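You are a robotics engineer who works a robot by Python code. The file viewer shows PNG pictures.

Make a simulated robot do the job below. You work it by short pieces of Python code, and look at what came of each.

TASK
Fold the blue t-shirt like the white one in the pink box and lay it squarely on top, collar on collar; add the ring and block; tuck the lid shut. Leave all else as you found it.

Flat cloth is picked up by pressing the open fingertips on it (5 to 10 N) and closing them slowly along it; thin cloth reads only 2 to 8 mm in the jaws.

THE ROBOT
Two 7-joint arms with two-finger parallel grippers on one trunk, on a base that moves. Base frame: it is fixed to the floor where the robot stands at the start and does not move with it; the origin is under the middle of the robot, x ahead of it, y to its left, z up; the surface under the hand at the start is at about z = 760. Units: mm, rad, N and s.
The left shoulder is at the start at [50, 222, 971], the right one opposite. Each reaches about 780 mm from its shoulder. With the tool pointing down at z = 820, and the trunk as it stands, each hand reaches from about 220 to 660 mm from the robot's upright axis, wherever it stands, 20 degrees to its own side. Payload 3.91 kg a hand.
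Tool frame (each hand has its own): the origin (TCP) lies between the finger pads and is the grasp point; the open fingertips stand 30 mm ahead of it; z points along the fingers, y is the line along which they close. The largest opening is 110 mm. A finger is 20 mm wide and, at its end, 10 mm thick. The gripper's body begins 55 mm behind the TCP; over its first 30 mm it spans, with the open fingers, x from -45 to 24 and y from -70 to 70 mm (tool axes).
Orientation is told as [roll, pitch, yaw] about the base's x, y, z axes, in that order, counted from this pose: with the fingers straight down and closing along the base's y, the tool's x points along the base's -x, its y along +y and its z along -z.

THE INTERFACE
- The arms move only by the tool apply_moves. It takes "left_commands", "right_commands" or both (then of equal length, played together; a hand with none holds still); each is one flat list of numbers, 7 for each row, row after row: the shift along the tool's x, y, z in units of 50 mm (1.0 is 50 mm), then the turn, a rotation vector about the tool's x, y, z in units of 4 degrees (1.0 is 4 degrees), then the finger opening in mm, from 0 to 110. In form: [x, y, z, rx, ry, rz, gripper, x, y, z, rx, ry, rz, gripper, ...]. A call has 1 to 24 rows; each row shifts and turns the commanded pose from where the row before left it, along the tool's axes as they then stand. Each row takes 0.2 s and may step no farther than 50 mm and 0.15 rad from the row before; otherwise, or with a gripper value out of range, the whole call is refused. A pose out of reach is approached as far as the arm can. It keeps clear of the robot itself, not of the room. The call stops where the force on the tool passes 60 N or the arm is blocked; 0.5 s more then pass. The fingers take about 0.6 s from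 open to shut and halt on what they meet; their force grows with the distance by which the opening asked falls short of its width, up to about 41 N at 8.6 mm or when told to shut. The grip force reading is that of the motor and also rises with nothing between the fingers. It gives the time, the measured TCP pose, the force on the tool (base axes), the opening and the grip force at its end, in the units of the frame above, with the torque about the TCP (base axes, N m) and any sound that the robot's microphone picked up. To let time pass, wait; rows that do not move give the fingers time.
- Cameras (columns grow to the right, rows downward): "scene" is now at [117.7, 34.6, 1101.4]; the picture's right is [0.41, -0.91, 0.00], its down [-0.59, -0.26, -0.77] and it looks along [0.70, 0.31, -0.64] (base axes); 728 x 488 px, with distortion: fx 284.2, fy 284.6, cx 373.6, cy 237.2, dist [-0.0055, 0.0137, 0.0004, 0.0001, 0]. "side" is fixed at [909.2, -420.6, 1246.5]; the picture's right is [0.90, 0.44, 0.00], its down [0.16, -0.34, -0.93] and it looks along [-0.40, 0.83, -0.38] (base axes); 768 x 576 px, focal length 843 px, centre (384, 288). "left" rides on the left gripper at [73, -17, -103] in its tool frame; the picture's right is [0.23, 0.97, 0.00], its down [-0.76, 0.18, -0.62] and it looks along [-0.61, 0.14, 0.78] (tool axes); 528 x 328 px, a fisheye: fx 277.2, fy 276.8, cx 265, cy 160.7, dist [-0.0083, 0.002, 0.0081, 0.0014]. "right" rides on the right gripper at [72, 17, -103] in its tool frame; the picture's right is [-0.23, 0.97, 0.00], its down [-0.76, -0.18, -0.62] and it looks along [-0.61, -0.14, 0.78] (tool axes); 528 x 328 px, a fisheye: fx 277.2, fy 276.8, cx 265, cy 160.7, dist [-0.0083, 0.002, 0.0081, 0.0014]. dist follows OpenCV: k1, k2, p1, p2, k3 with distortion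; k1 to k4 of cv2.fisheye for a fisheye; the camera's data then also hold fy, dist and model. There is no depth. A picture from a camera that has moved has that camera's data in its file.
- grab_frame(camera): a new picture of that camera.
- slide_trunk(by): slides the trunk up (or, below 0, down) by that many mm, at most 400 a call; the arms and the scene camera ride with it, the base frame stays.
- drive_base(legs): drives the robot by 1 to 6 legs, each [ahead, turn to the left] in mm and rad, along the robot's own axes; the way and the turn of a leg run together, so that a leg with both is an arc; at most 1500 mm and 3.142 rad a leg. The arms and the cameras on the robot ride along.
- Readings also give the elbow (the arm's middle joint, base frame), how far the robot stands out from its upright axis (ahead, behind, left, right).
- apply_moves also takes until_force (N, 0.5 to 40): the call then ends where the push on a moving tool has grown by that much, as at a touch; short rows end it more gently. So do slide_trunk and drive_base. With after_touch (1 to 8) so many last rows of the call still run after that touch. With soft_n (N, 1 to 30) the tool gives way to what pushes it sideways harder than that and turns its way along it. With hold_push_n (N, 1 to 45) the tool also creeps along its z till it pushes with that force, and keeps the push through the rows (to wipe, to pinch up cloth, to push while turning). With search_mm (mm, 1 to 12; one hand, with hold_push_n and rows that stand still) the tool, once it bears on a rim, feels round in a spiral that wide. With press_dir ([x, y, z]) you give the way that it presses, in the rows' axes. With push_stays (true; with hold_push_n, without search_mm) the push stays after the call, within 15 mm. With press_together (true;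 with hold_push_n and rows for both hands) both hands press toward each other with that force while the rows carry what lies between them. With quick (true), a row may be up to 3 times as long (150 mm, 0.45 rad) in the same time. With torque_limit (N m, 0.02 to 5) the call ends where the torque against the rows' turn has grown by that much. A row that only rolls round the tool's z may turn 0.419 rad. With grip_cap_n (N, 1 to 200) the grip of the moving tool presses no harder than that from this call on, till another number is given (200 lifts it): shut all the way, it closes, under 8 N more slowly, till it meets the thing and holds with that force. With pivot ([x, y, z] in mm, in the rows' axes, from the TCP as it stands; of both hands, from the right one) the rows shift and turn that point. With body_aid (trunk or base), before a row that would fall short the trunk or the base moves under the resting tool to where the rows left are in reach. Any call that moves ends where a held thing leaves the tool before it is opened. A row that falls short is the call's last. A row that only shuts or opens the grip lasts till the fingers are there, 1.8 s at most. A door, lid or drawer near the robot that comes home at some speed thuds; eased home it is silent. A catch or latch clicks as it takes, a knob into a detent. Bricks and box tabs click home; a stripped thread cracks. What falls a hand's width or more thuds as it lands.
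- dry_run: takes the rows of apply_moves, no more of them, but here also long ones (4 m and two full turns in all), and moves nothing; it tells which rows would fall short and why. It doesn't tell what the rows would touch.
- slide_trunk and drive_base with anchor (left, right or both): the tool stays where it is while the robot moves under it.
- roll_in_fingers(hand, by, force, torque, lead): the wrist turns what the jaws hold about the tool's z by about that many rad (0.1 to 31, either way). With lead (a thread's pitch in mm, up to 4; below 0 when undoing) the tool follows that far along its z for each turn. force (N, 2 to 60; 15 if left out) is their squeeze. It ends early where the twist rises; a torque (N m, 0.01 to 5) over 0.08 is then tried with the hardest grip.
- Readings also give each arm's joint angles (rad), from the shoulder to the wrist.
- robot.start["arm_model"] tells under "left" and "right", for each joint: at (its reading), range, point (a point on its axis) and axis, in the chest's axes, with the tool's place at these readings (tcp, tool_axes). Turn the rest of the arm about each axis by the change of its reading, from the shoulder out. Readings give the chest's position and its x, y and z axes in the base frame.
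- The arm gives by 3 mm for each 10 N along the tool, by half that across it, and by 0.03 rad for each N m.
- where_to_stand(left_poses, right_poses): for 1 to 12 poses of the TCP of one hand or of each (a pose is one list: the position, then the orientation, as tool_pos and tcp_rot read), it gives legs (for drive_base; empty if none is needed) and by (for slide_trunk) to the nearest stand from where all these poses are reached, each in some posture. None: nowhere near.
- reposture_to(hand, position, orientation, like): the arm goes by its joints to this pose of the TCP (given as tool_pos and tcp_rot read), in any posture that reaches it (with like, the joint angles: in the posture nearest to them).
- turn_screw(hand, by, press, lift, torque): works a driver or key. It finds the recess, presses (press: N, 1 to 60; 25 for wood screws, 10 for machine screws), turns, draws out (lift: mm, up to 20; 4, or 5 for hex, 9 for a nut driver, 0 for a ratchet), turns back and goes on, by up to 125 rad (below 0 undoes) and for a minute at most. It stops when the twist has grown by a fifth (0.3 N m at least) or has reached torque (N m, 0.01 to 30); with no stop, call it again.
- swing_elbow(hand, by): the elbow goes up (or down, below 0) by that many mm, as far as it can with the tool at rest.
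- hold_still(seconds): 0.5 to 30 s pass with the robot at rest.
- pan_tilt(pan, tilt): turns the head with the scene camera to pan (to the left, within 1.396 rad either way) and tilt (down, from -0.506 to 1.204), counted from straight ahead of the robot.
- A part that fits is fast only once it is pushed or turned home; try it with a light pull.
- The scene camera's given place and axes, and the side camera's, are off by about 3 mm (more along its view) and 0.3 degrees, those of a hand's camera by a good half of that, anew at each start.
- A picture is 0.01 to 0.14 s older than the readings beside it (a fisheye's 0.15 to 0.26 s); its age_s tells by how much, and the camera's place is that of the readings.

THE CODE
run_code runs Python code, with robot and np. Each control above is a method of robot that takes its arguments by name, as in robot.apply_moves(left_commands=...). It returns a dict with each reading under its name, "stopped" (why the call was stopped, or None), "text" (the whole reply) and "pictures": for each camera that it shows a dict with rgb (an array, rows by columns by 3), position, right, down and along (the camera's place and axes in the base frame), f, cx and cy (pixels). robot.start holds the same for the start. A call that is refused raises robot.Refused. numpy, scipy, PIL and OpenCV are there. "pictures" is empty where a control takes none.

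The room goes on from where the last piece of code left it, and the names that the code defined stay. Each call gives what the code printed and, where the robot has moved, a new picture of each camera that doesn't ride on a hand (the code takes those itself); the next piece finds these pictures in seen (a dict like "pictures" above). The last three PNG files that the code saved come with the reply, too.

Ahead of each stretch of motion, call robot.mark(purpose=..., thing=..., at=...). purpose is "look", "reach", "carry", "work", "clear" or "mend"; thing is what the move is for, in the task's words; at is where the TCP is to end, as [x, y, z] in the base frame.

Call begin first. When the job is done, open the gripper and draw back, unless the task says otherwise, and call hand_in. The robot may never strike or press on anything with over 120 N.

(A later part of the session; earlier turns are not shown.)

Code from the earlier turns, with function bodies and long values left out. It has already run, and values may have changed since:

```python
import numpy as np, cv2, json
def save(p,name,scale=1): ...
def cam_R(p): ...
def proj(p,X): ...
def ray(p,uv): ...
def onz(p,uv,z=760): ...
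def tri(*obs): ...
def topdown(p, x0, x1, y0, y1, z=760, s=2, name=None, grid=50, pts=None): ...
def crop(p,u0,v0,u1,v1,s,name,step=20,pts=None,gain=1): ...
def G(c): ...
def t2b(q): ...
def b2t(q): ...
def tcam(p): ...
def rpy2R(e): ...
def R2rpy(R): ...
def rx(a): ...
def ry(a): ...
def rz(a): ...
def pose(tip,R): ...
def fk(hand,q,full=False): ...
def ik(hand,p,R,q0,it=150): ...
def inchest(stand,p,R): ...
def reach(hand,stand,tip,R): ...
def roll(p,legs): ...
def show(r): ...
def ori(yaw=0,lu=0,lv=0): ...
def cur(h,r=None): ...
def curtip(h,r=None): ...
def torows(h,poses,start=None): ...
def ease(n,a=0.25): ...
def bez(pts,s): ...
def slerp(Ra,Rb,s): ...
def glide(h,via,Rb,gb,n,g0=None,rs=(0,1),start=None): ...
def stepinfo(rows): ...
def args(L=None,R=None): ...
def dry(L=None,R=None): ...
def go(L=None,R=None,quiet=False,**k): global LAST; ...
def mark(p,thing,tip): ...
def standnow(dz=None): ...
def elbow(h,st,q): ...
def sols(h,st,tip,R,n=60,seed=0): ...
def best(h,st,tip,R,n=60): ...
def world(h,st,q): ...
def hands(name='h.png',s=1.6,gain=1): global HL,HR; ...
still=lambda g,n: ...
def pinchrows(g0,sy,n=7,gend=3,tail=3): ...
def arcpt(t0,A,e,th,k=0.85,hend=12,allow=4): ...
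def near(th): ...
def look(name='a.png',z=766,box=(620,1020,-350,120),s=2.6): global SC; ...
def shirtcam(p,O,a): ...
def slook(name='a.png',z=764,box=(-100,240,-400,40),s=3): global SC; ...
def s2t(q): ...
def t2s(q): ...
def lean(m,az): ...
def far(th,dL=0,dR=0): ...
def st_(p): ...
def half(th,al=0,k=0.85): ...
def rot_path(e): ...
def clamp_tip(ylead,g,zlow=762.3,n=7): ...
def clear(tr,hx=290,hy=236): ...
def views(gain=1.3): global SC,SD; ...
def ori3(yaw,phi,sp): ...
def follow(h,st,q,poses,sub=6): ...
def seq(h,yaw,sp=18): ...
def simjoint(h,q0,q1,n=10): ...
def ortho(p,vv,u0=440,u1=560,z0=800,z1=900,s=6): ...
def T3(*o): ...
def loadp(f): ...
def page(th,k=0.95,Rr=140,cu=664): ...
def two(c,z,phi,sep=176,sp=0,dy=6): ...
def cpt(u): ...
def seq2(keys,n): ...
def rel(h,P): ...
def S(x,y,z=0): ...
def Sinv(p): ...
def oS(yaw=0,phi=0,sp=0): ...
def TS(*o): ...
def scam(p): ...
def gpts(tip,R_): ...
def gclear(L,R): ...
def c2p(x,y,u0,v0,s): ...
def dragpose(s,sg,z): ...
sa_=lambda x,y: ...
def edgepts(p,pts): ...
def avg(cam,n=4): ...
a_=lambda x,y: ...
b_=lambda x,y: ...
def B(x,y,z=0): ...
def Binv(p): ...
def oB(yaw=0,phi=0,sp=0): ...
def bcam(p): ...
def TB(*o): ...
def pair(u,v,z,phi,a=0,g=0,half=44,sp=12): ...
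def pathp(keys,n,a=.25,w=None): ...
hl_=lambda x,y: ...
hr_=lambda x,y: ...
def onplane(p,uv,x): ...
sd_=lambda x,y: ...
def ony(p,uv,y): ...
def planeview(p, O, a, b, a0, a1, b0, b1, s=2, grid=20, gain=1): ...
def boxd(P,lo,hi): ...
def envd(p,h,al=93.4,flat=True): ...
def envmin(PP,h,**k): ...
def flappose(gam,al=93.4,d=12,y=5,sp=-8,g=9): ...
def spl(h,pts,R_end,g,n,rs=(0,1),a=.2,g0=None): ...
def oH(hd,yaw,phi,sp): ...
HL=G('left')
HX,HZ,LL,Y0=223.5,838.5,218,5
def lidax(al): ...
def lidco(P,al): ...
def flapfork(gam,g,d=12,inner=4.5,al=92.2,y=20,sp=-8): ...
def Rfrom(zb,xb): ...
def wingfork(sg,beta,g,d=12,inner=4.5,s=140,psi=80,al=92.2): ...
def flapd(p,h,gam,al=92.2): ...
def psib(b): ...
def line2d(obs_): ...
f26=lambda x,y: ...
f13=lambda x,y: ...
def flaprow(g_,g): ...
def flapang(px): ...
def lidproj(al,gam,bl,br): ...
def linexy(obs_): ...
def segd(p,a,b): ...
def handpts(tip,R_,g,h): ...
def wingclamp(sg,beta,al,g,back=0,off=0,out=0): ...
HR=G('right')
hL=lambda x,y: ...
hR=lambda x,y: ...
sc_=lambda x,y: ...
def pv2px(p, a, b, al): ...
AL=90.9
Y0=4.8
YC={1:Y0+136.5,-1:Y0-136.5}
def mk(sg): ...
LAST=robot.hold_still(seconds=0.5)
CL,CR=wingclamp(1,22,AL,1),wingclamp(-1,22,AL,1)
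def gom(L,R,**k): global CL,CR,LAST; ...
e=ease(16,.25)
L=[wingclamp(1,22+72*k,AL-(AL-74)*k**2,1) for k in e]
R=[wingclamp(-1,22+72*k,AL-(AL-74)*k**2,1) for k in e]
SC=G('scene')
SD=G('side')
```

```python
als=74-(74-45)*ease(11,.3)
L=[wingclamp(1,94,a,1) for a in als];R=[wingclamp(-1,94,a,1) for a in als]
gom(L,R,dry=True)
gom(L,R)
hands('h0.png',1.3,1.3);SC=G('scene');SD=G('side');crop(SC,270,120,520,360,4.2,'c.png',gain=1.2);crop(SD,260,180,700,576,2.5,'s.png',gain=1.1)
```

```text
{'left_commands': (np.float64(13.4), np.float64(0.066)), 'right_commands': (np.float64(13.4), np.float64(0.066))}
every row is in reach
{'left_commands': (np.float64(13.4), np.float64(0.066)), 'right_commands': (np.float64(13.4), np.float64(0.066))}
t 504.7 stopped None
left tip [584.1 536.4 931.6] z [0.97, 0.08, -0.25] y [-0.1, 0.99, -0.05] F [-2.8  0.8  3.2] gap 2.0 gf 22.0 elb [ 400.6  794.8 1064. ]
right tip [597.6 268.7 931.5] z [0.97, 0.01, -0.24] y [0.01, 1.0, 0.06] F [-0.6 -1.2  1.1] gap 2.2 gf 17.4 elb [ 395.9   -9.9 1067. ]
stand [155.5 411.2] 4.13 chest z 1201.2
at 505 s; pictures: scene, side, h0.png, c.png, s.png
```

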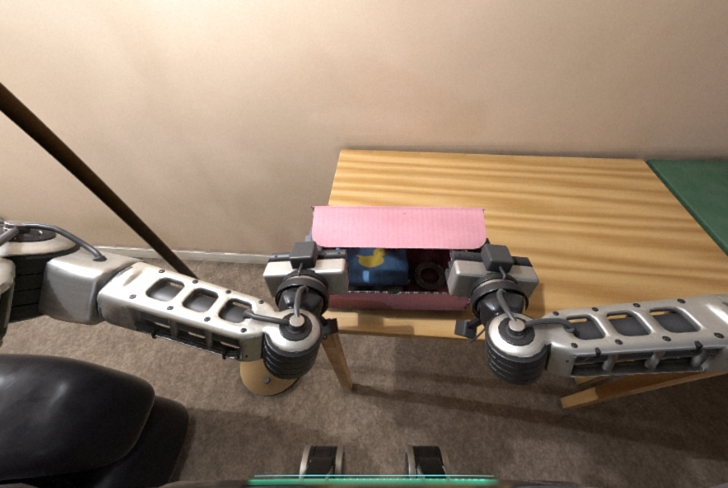

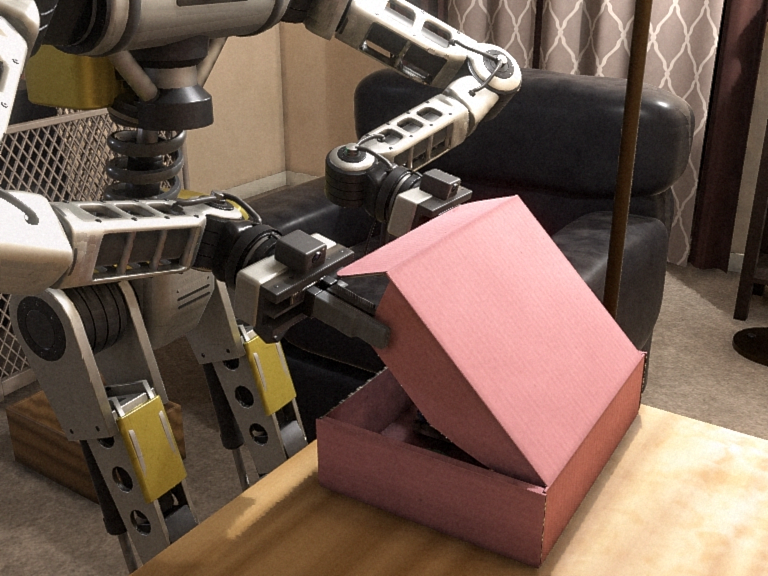

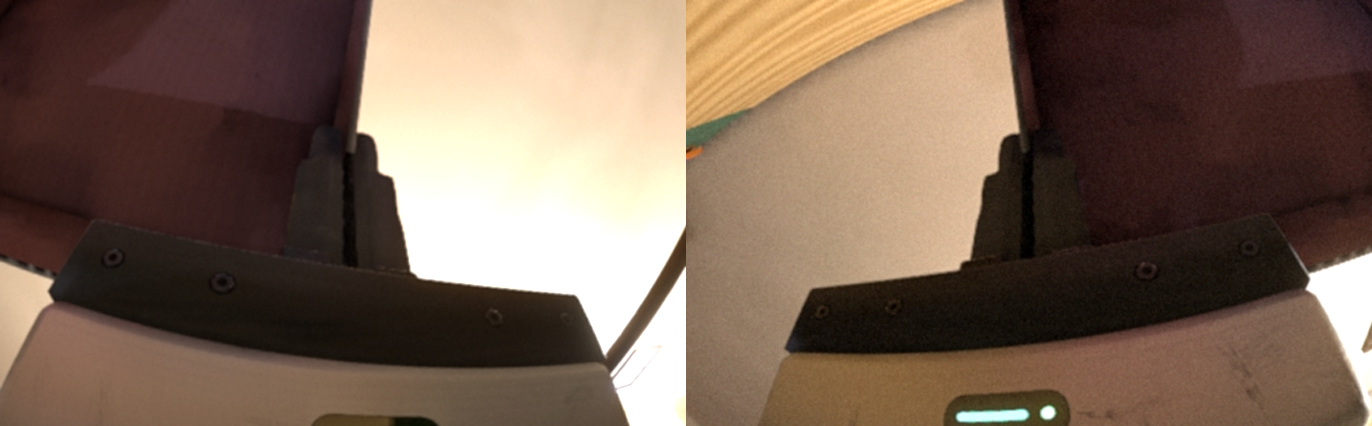

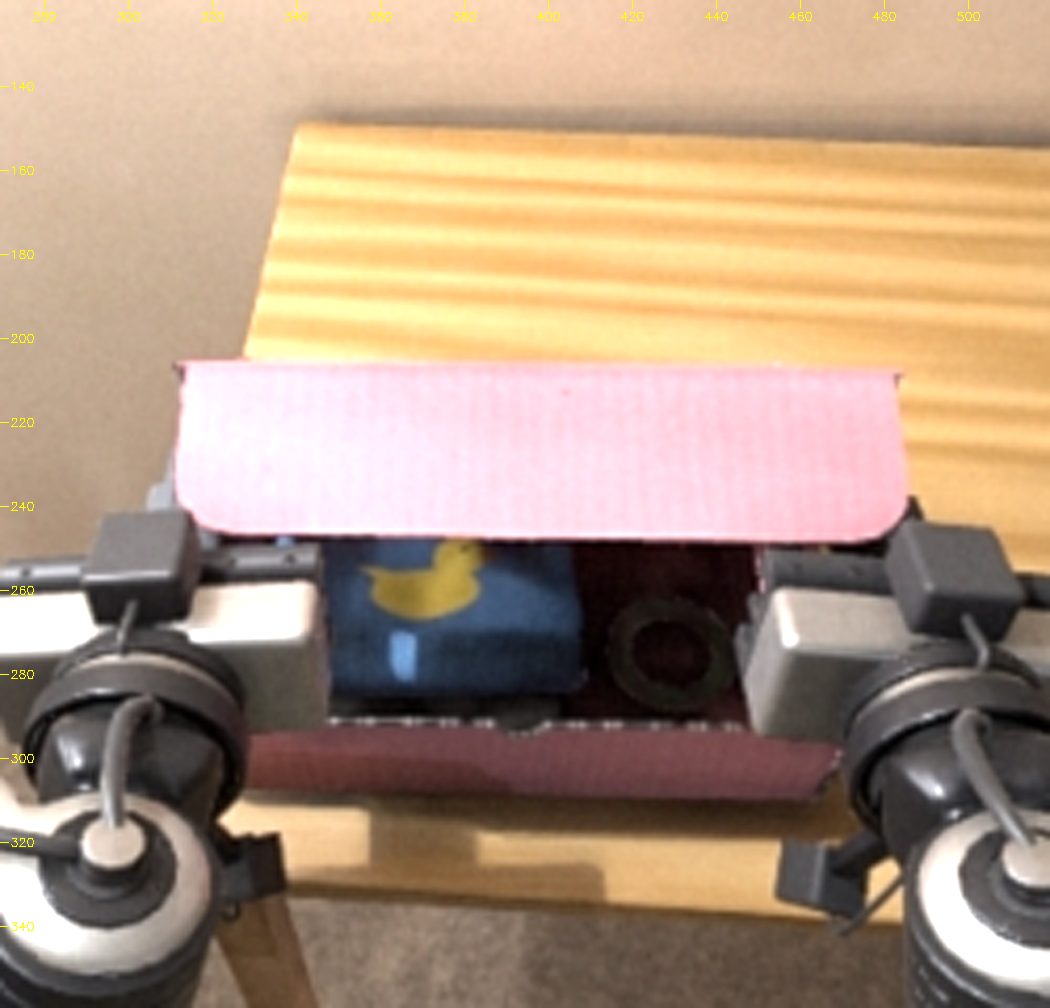

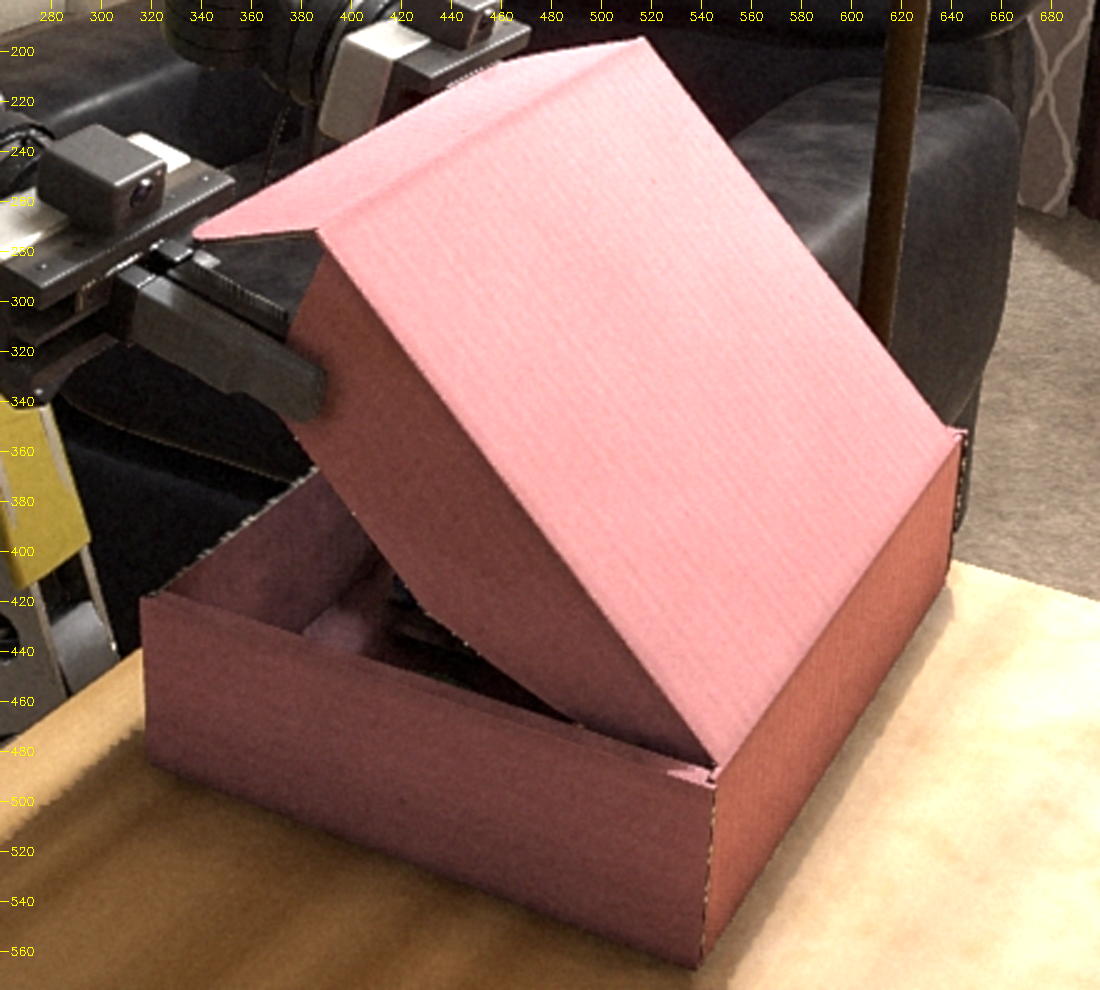

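```python
als=45-15*ease(7,.3)
L=[wingclamp(1,94,a,1) for a in als];R=[wingclamp(-1,94,a,1) for a in als]
print(envmin(L,'left',al=30,flat=False),envmin(R,'right',al=30,flat=False))
gom(L,R,dry=True)
gom(L,R)
hands('h0.png',1.3,1.6);SC=G('scene');SD=G('side');crop(SC,270,180,520,400,4.2,'c.png',gain=1.2);crop(SD,220,220,700,576,2.5,'s.png',gain=1.1)
```

```text
{'front': 37, 'R': 202, 'L': 37, 'back': 170, 'pile': 67, 'table': 17, 'lid': -2} {'front': 37, 'R': 37, 'L': 198, 'back': 170, 'pile': 84, 'table': 17, 'lid': -2}
{'left_commands': (np.float64(10.9), np.float64(0.053)), 'right_commands': (np.float64(10.9), np.float64(0.053))}
every row is in reach
{'left_commands': (np.float64(10.9), np.float64(0.053)), 'right_commands': (np.float64(10.9), np.float64(0.053))}
t 506.5 stopped None
left tip [565.3 535.7 889.9] z [1.0, 0.08, 0.01] y [-0.08, 1.0, -0.05] F [-0.9  1.3  2.3] gap 2.0 gf 21.5 elb [ 363.4  780.1 1005. ]
right tip [579.1 268.  889.7] z [1.0, 0.01, 0.01] y [-0.01, 1.0, 0.07] F [-0.8 -1.   0.1] gap 2.2 gf 17.9 elb [ 384.3   13.6 1024. ]
stand [155.5 411.1] 4.13 chest z 1199.9
at 506 s; pictures: scene, side, h0.png, c.png, s.png
```

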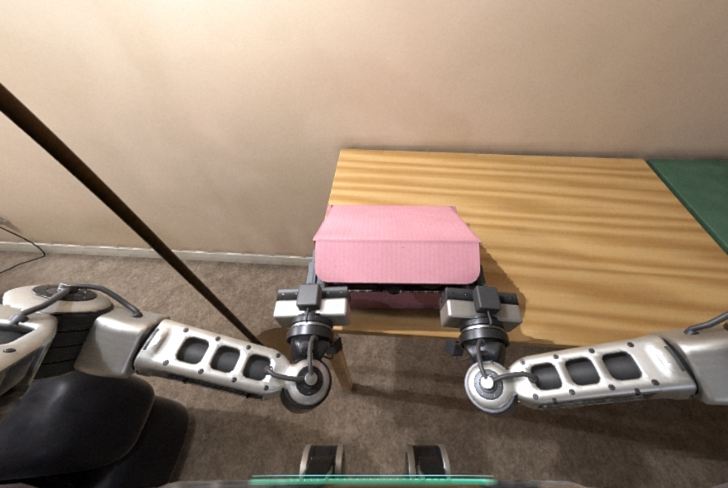

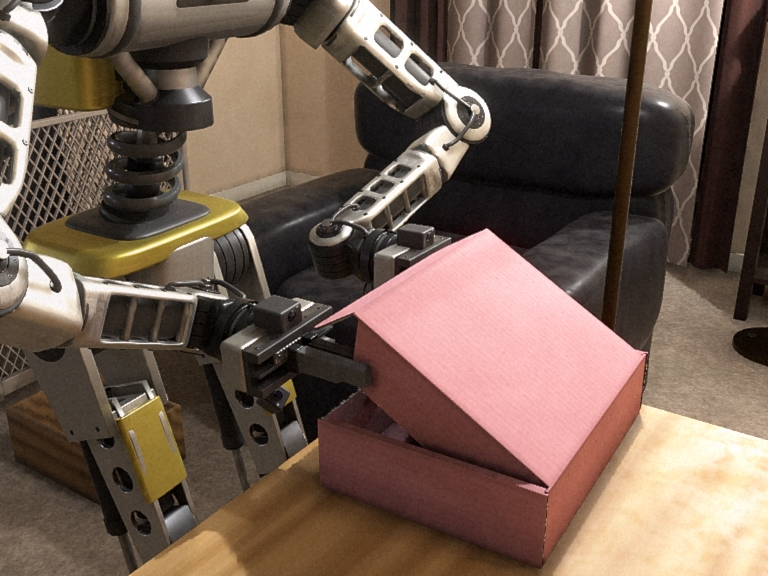

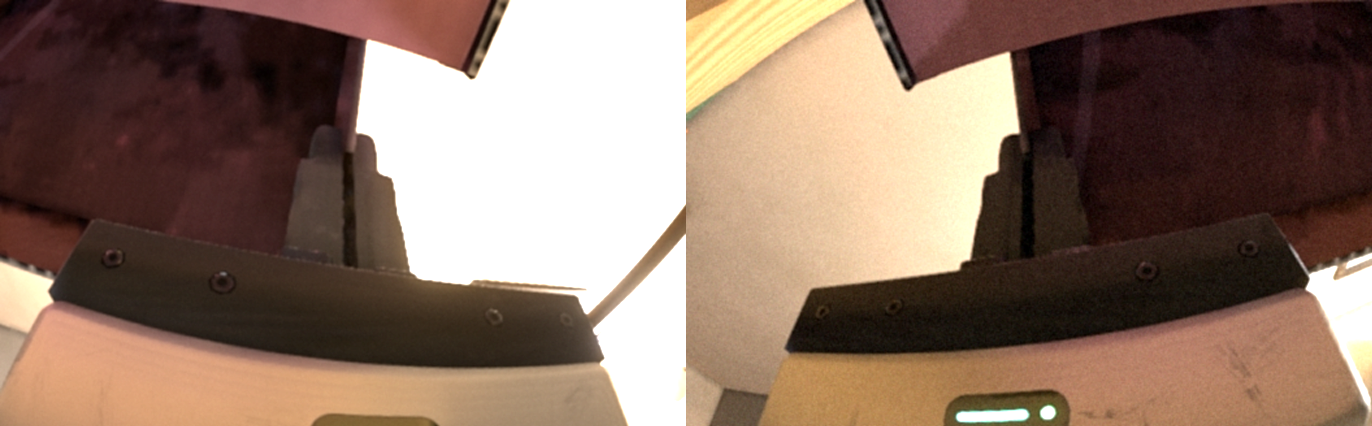

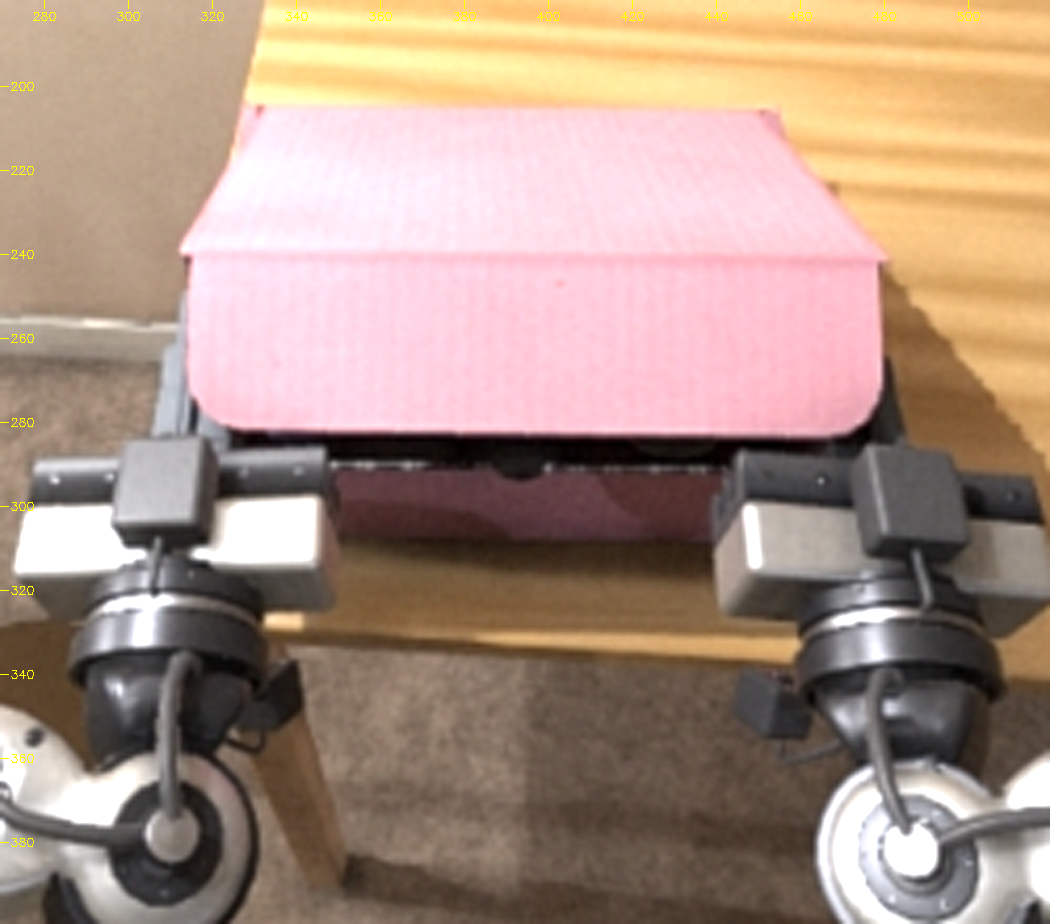

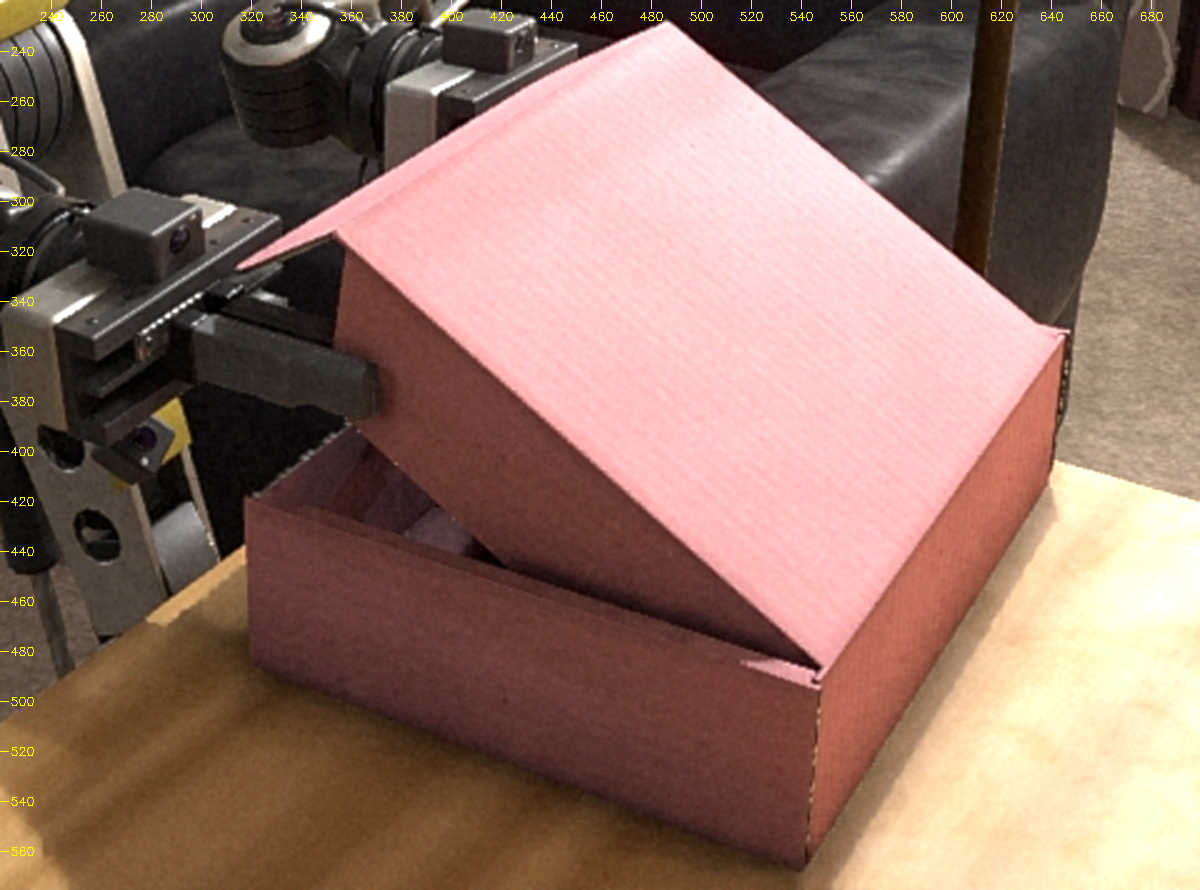

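```python
sc_=lambda x,y:(SC,c2p(x,y,270,180,4.2)); sd_=lambda x,y:(SD,c2p(x,y,220,220,2.5))
print('creaseR',TB(sc_(888,259),sd_(338,234)));print('creaseL',TB(sc_(180,252),sd_(667,24)))
print('BR',TB(sc_(779,112),sd_(821,684)));print('BL',TB(sc_(244,106),sd_(1070,330)))
print('flap edge R',TB(sc_(865,428),sd_(237,270)))
for n,xy,y in(('FRtop',(245,497),-143),('BRtop',(821,684),-143),('BRbot',(806,868),-143),('FRbot',(252,662),-143),('hingeR',(820,670),-132)):print(n,ony(SD,c2p(*xy,220,220,2.5),y))
print('notch',Binv(b2t(onz(SC,[c2p(522,466,270,180,4.2)],838)[0])))
hL=lambda x,y:(HL,c2p(x,y,0,0,1.3)); hR=lambda x,y:(HR,c2p(x-686.4,y,0,0,1.3))
print('FL',Binv(b2t(onz(HL,[hL(472,78)[1]],838)[0])),'FR',Binv(b2t(onz(HR,[hR(908,90)[1]],838)[0])),np.round(bcam(HL)['position']),np.round(bcam(HR)['position']))
print('FR tri',TB(hR(908,90),sd_(245,497)))
print(LAST['left_joint angles'],LAST['right_joint angles'])
```

```text
creaseR (array([  39.3, -133.4,  948.5]), [2.1, 2.1])
creaseL (array([ 36.4, 140.1, 948.9]), [2.1, 2.1])
BR (array([ 228.9, -144.7,  838.5]), [0.6, 0.6])
BL (array([226.5, 153. , 838.5]), [1.2, 1.2])
flap edge R (array([ -15.4, -121.7,  916.2]), [0.8, 0.8])
FRtop [  -0.3 -143.   834.4]
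BRtop [ 227.8 -143.   836.8]
BRbot [ 228.2 -143.   762.9]
FRbot [   0.3 -143.   760.8]
hingeR [ 223.3 -132.   833.8]
notch [  8.1   3.6 838. ]
FL [ 28.8 165.4 838. ] FR [   9.9 -144.5  838. ] [-76. 115. 817.] [ -75. -101.  818.]
FR tri (array([  -1.4, -140. ,  834.2]), [1.7, 1.7])
[0.784, 0.524, -1.972, 1.922, -0.934, -1.752, 1.991] [0.738, 0.749, -1.941, 2.0, -1.014, -1.693, 2.075]
at 506 s; pictures: none, as the robot has not moved
```

```python
HX=226.3
def vblock(al,gam,a=48,b=42,y=12,lift=0,extra=0):
    es,en=lidax(al);C=np.array([HX,y,HZ])+LL*es;G_=np.radians(gam)
    ef=es*np.cos(G_)+en*np.sin(G_);eo=es*np.sin(G_)-en*np.cos(G_)
    Pf=C-a*es-1.5*en;Pn=C+b*ef+1.5*eo;d=Pf-Pn;g=np.linalg.norm(d);phi=np.degrees(np.arctan2(d[2],d[0]));f=np.radians(phi)
    return (B(*((Pf+Pn)/2-lift*np.array([np.sin(f),0,-np.cos(f)]))),oB(-90,phi,0),g+extra)
def lidd(p,h,al,gam):
    Q=lidco(handpts(p[0],p[1],p[2],h),al)
    d=[boxd(Q,(0,Y0-138,-1.5),(LL,Y0+138,1.5)).min(),flapd(p,h,gam,al)]
    for sg in(1,-1):
        for lo,hi in(((95,0),(190,63.5)),((190,0),(200,35)),((200,0),(211,10)),((30,0),(95,45))): d.append(boxd(Q,(lo[0],YC[sg]-1.5,lo[1]),(hi[0],YC[sg]+1.5,hi[1])).min())
    return min(d)
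for al,gam in((30.3,61.5),(30.3,75),(30,90),(29,108),(20,108),(14,108)):
    p=vblock(al,gam);print(al,gam,np.round(Binv(p[0])),round(p[2],1),np.round(b2t(p[1][:,2]),2),round(envd(p,'left',al=al,flat=False)['front']))
V0=vblock(30.3,61.5,lift=6);t0=Binv(curtip('left'));print(t0)
L=spl('left',[B(14,t0[1]+1,890),B(-12,t0[1]+32,915),B(-5,135,985),B(28,45,990),B(40,13,962),V0[0]],V0[1],V0[2],23,rs=(.2,.88),a=.15)
gl=np.interp(np.arange(23),[0,7,17],[14,14,V0[2]]);L=[(p[0],p[1],g) for p,g in zip(L,gl)]
L=[(curtip('left'),cur('left')[1],14)]+L
dry(L,None);print([round(lidd(p,'left',30.3,61.5)) for p in L]);print(envmin(L,'left',al=30.3,flat=False))
Rn=(curtip('right'),cur('right')[1],2);print(min(gclear(L,[Rn]*len(L))))
qL=np.array(LAST['left_joint angles'])
[print(x) for x in follow('left',standnow(),qL,L[::4]+[L[-1],vblock(29,108),vblock(14,108)])]
```

```text
30.3 61.5 [ 41.  12. 927.] 78.9 [-0. -0. -1.] 89
30.3 75 [ 44.  12. 923.] 73.3 [ 0.1  0.  -1. ] 80
30 90 [ 48.  12. 918.] 65.9 [ 0.2  0.  -1. ] 71
29 108 [ 52.  12. 913.] 55.5 [ 0.3  0.  -0.9] 62
20 108 [ 43.  12. 885.] 55.5 [ 0.5  0.  -0.9] 28
14 108 [ 39.  12. 865.] 55.5 [ 0.6  0.  -0.8] 7
[ 55.7 139.6 889.9]
{'left_commands': (np.float64(25.8), np.float64(0.163))}
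left hand would fall short: row 8, 10, 11, 12, 13, 14, 15, 16, 17, 18, 19 (row 8: the arm would meet the robot's body; short by 13.0 mm and 0.105 rad; another posture of the arm reaches the last pose; with body_aid the robot looks for a place from which the rows are in reach)
[3, 2, 3, 3, 12, 10, 6, 16, 19, 18, 33, 45, 48, 44, 42, 43, 46, 49, 44, 33, 22, 13, 7, 5]
{'front': 39, 'R': 164, 'L': 39, 'back': 161, 'pile': 68, 'table': 18, 'lid': 5}
71
([0.32, 0.58, -1.43, 1.92, -1.21, -1.39, 1.8], np.float64(0.2), np.float64(0.0), [264.0, 786.0, 954.0])
([0.03, 0.56, -1.22, 1.98, -1.4, -1.26, 1.74], np.float64(0.1), np.float64(0.0), [195.0, 777.0, 938.0])
([-0.04, 0.9, -1.12, 2.41, -1.02, -1.08, 1.33], np.float64(0.0), np.float64(0.0), [174.0, 856.0, 1000.0])
([0.12, 0.28, -0.47, 2.46, 0.23, -1.57, -0.19], np.float64(47.3), np.float64(2.1), [236.0, 712.0, 916.0])
([0.95, 0.33, -0.96, 2.13, 0.93, -1.88, 0.07], np.float64(0.1), np.float64(0.0), [423.0, 734.0, 1042.0])
([1.48, 0.17, -1.56, 1.6, 1.52, -1.58, -0.16], np.float64(0.1), np.float64(0.0), [483.0, 686.0, 1174.0])
([1.59, 0.15, -1.74, 1.58, 1.62, -1.41, -0.17], np.float64(0.0), np.float64(0.0), [484.0, 681.0, 1201.0])
([1.56, 0.16, -1.83, 1.83, 1.14, -1.37, 0.17], np.float64(0.0), np.float64(0.0), [484.0, 684.0, 1191.0])
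([1.35, 0.12, -1.93, 1.92, 0.64, -1.51, 0.39], np.float64(0.1), np.float64(0.0), [477.0, 673.0, 1129.0])
at 506 s; pictures: scene, side
```

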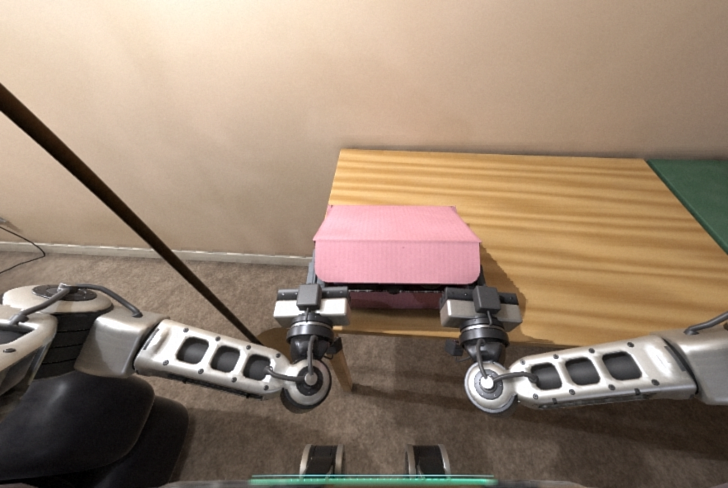

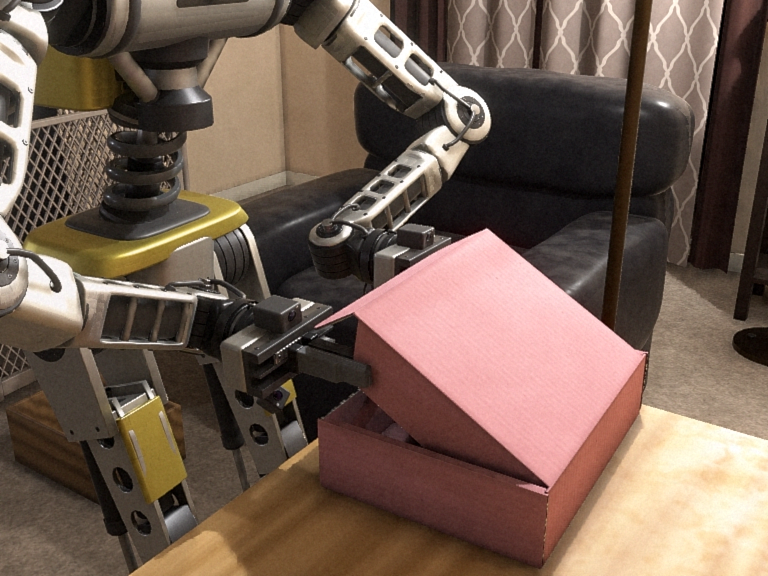

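```python
def tryL(via,rs,n=30):
    L=spl('left',via+[V0[0]],V0[1],V0[2],n,rs=rs,a=.15)
    gl=np.interp(np.arange(n),[0,n*.35,n*.8],[14,14,V0[2]]);L=[(p[0],p[1],g) for p,g in zip(L,gl)]
    L=[(curtip('left'),cur('left')[1],14)]+L
    print([round(lidd(p,'left',30.3,61.5)) for p in L]);print(envmin(L,'left',al=30.3,flat=False))
    print([round(np.linalg.norm(p[0]-220*np.array(b2t(p[1][:,2]*1000))/1000-[139,632,1200])) for p in L])
    print(stepinfo(torows('left',L)))
    return L
L=tryL([B(20,t0[1]+1,890),B(14,t0[1]+36,891),B(45,205,925),B(80,175,975),B(66,70,985),B(43,15,962)],(.22,.9))
dry(L[:24],None)
dry(L[2::2]+[L[-1]],None)
```

```text
[3, 3, 3, 4, 5, 12, 12, 14, 23, 33, 39, 39, 40, 35, 32, 28, 23, 19, 19, 19, 21, 25, 27, 30, 31, 31, 25, 17, 11, 6, 5]
{'front': 39, 'R': 164, 'L': 39, 'back': 161, 'pile': 68, 'table': 18, 'lid': 5}
[392, 391, 388, 383, 378, 374, 369, 363, 356, 335, 316, 301, 292, 287, 289, 295, 303, 314, 328, 345, 365, 387, 410, 432, 454, 476, 481, 481, 482, 482, 483]
(np.float64(21.4), np.float64(0.125))
{'left_commands': (np.float64(21.4), np.float64(0.125))}
every row is in reach
{'left_commands': (np.float64(42.2), np.float64(0.25))}
every row is in reach
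at 506 s; pictures: scene, side
```

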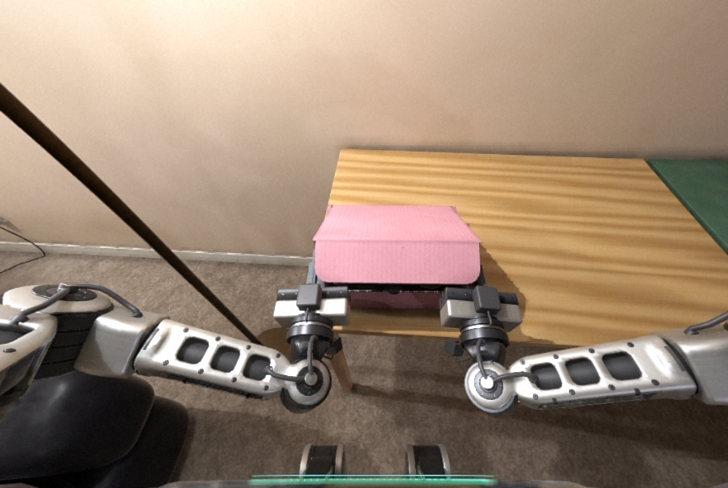

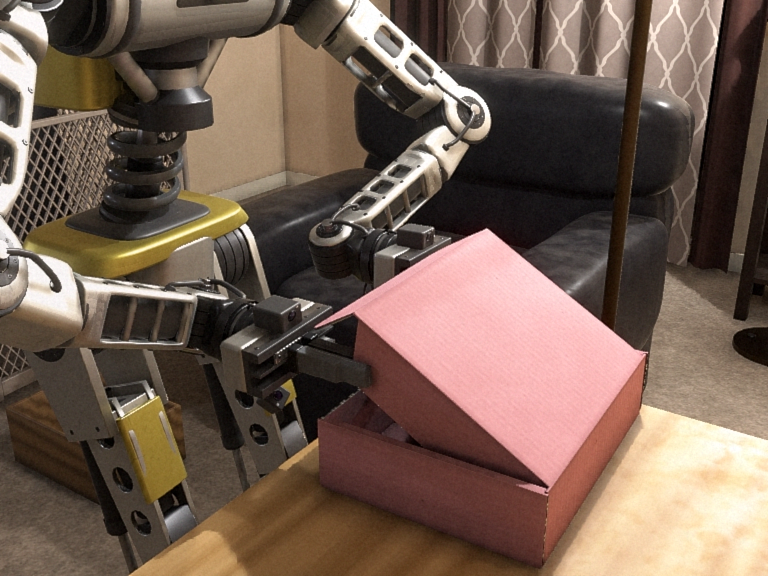

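```python
via=[B(20,t0[1]+1,890),B(14,t0[1]+36,891),B(45,208,925),B(80,175,977),B(66,70,985),B(43,14,955)]
L=spl('left',via,V0[1],V0[2],23,rs=(.2,.99),a=.12)
gl=np.interp(np.arange(23),[0,9,20],[20,20,V0[2]]);L=[(p[0],p[1],g) for p,g in zip(L,gl)]
L=[(curtip('left'),cur('left')[1],20)]+L
print([round(lidd(p,'left',30.3,61.5)) for p in L]);d=dry(L,None)
```

```text
[5, 6, 6, 8, 12, 12, 18, 30, 40, 44, 40, 35, 32, 26, 20, 19, 20, 23, 27, 28, 27, 26, 24, 23]
{'left_commands': (np.float64(25.4), np.float64(0.136))}
every row is in reach
at 506 s; pictures: scene, side
```

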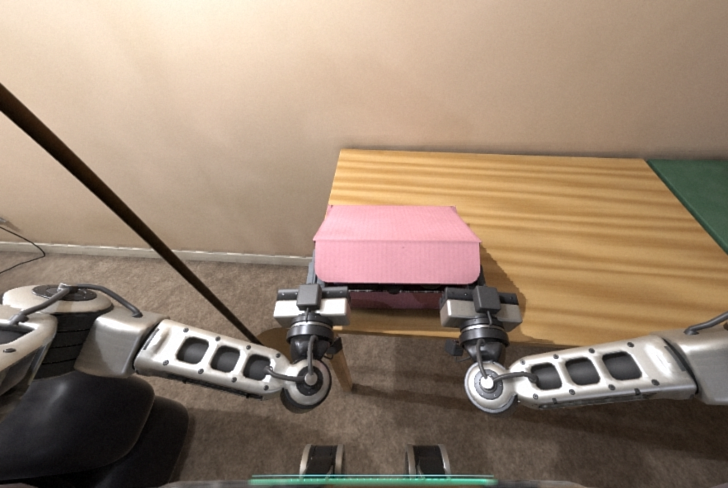

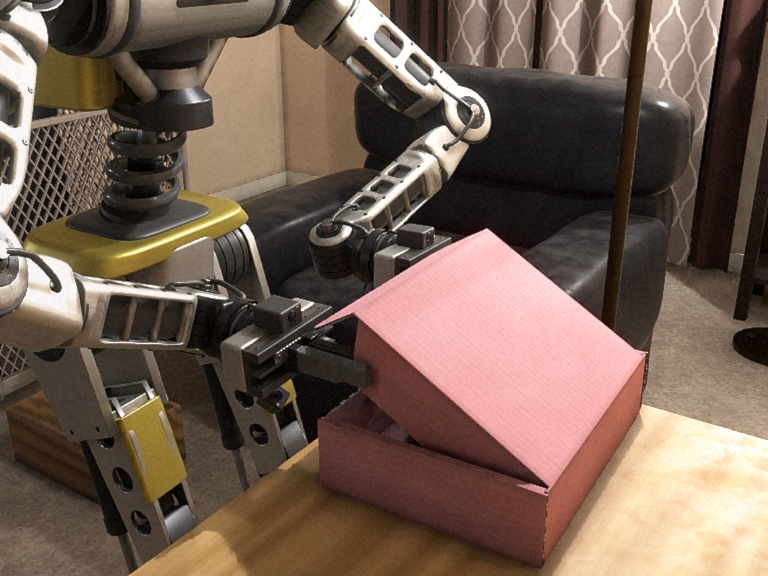

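```python
mark('reach','lid',vblock(30.3,61.5)[0])
go(L,None,grip_cap_n=200)
hands('h0.png',1.3,1.3);SC=G('scene');SD=G('side');crop(SC,270,160,520,380,4.2,'c.png',gain=1.1);crop(SD,220,120,700,576,2.3,'s.png',gain=1.1)
```

```text
t 511.8 stopped None
left tip [557.9 410.  954.9] z [-0.03, -0.0, -1.0] y [1.0, 0.05, -0.03] F [0.  2.4 0.8] gap 79.2 gf 0.1 elb [ 480.9  678.5 1246. ]
right tip [578.8 268.5 889.8] z [1.0, 0.01, 0.01] y [-0.01, 1.0, 0.06] F [-1.1  1.2  0.2] gap 2.2 gf 17.3 elb [ 384.3   13.6 1025. ]
stand [155.5 411.2] 4.13 chest z 1200.1
at 512 s; pictures: scene, side, h0.png, c.png, s.png
```

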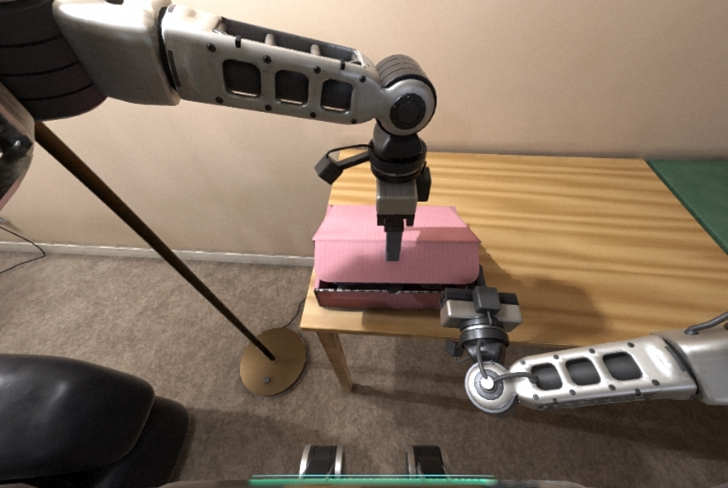

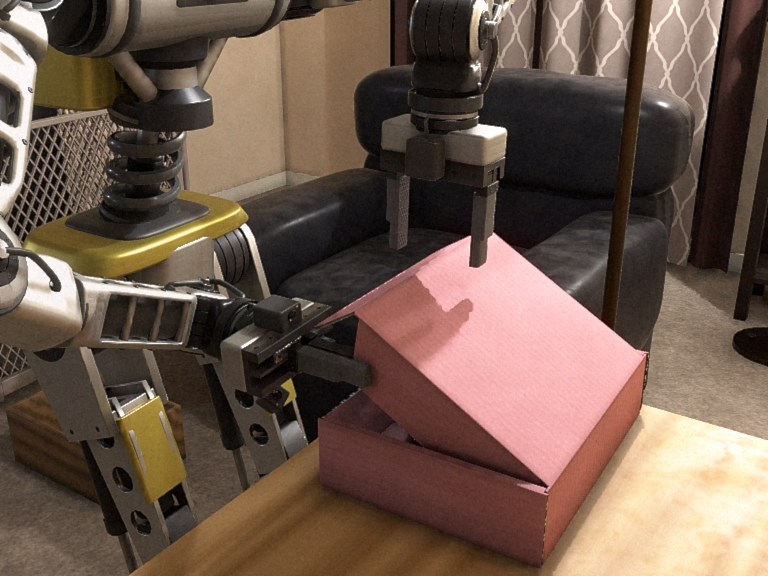

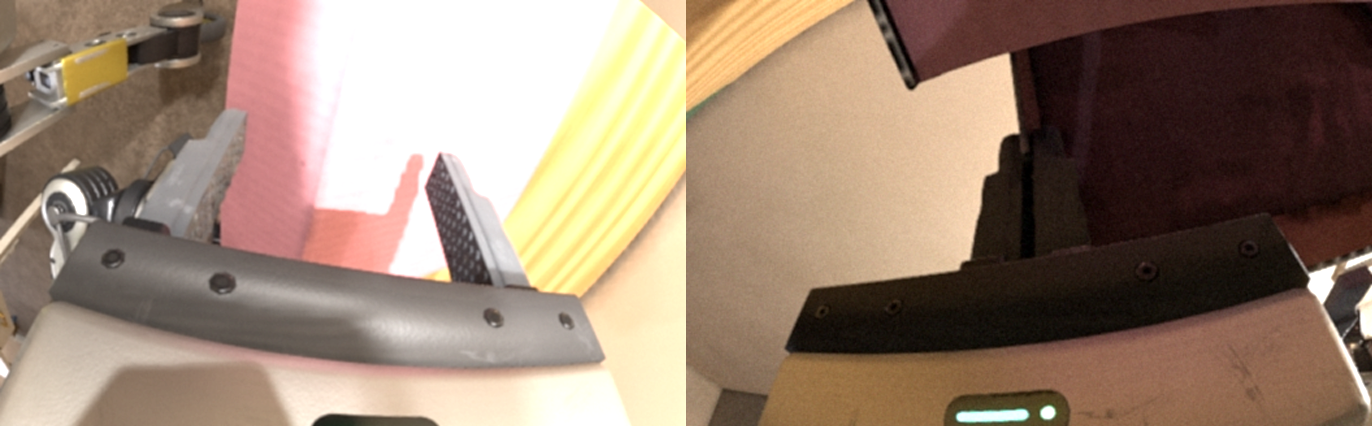

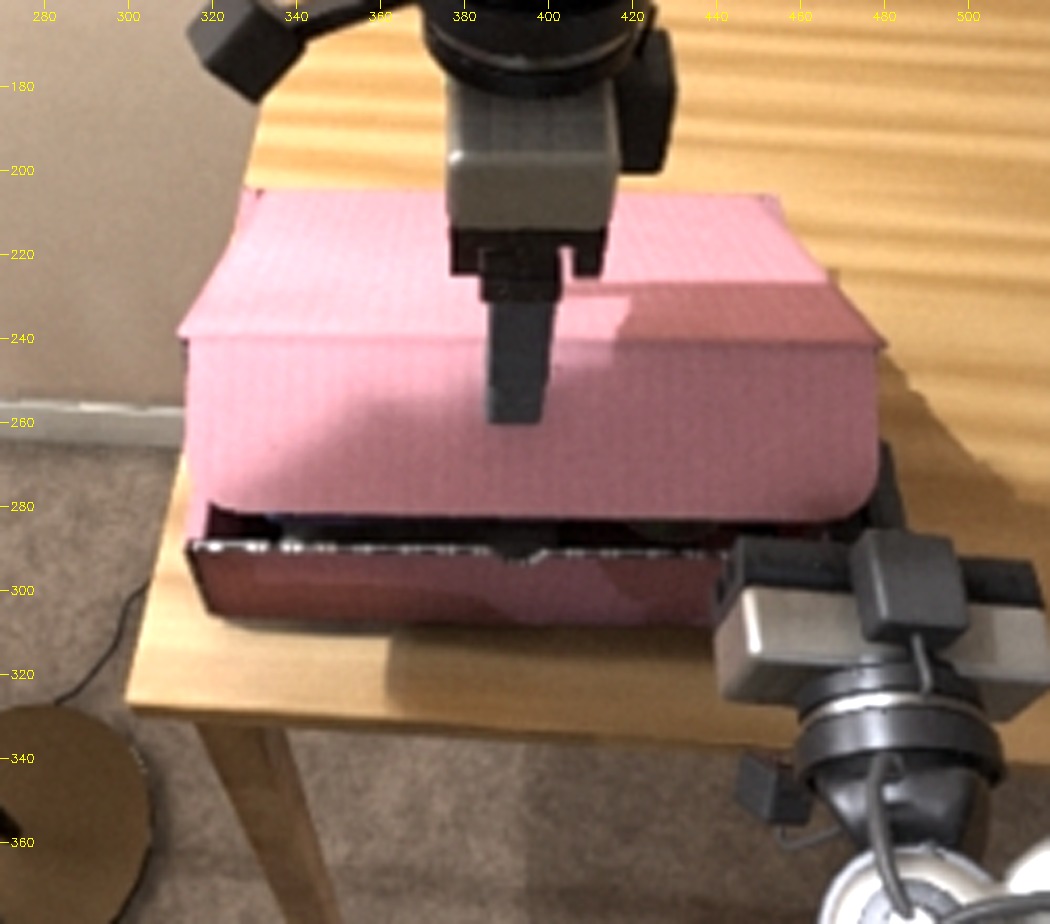

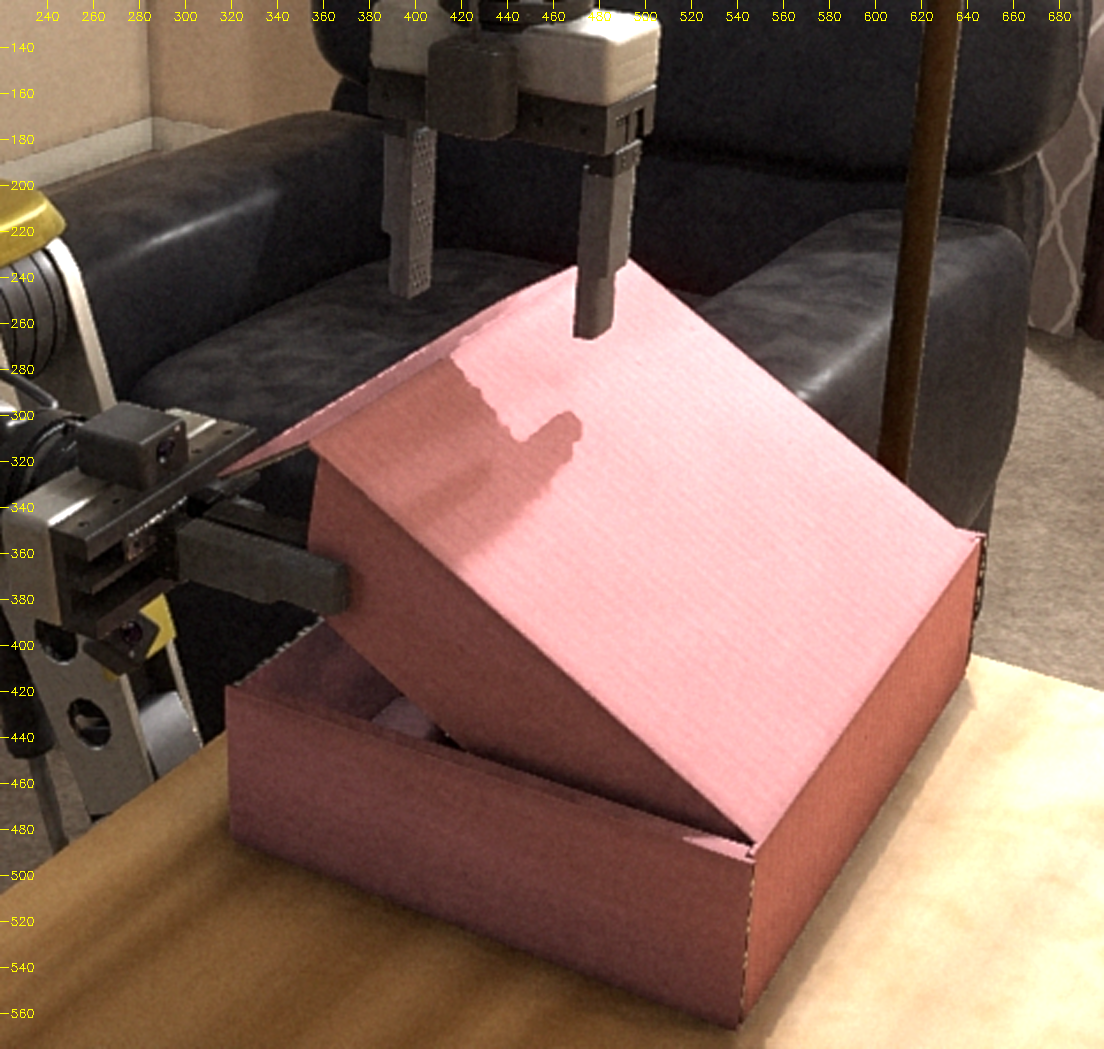

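```python
es_,en_=lidax(30.3);C_=np.array([HX,0,HZ])+LL*es_
G_=np.radians(61.5);E_=C_+67*(es_*np.cos(G_)+en_*np.sin(G_))
pts=[t2b(B(*(c+[0,y,0]))) for y in range(-130,141,15) for c in(C_,E_)]
crop(HL,100,0,460,220,3.6,'hl.png',gain=0.85,pts=pts)
p,R_=cur('left');tips=[p+30*R_[:,2]+s*39.6*R_[:,1]+k*10*R_[:,0] for s in(-1,1) for k in(-1,1)]
crop(SD,300,160,560,380,5,'s.png',pts=tips+[t2b(B(*(c+[0,y,0]))) for y in(Y0-136,Y0+136) for c in(C_,)])
```

```text
at 512 s; pictures: hl.png, s.png
```

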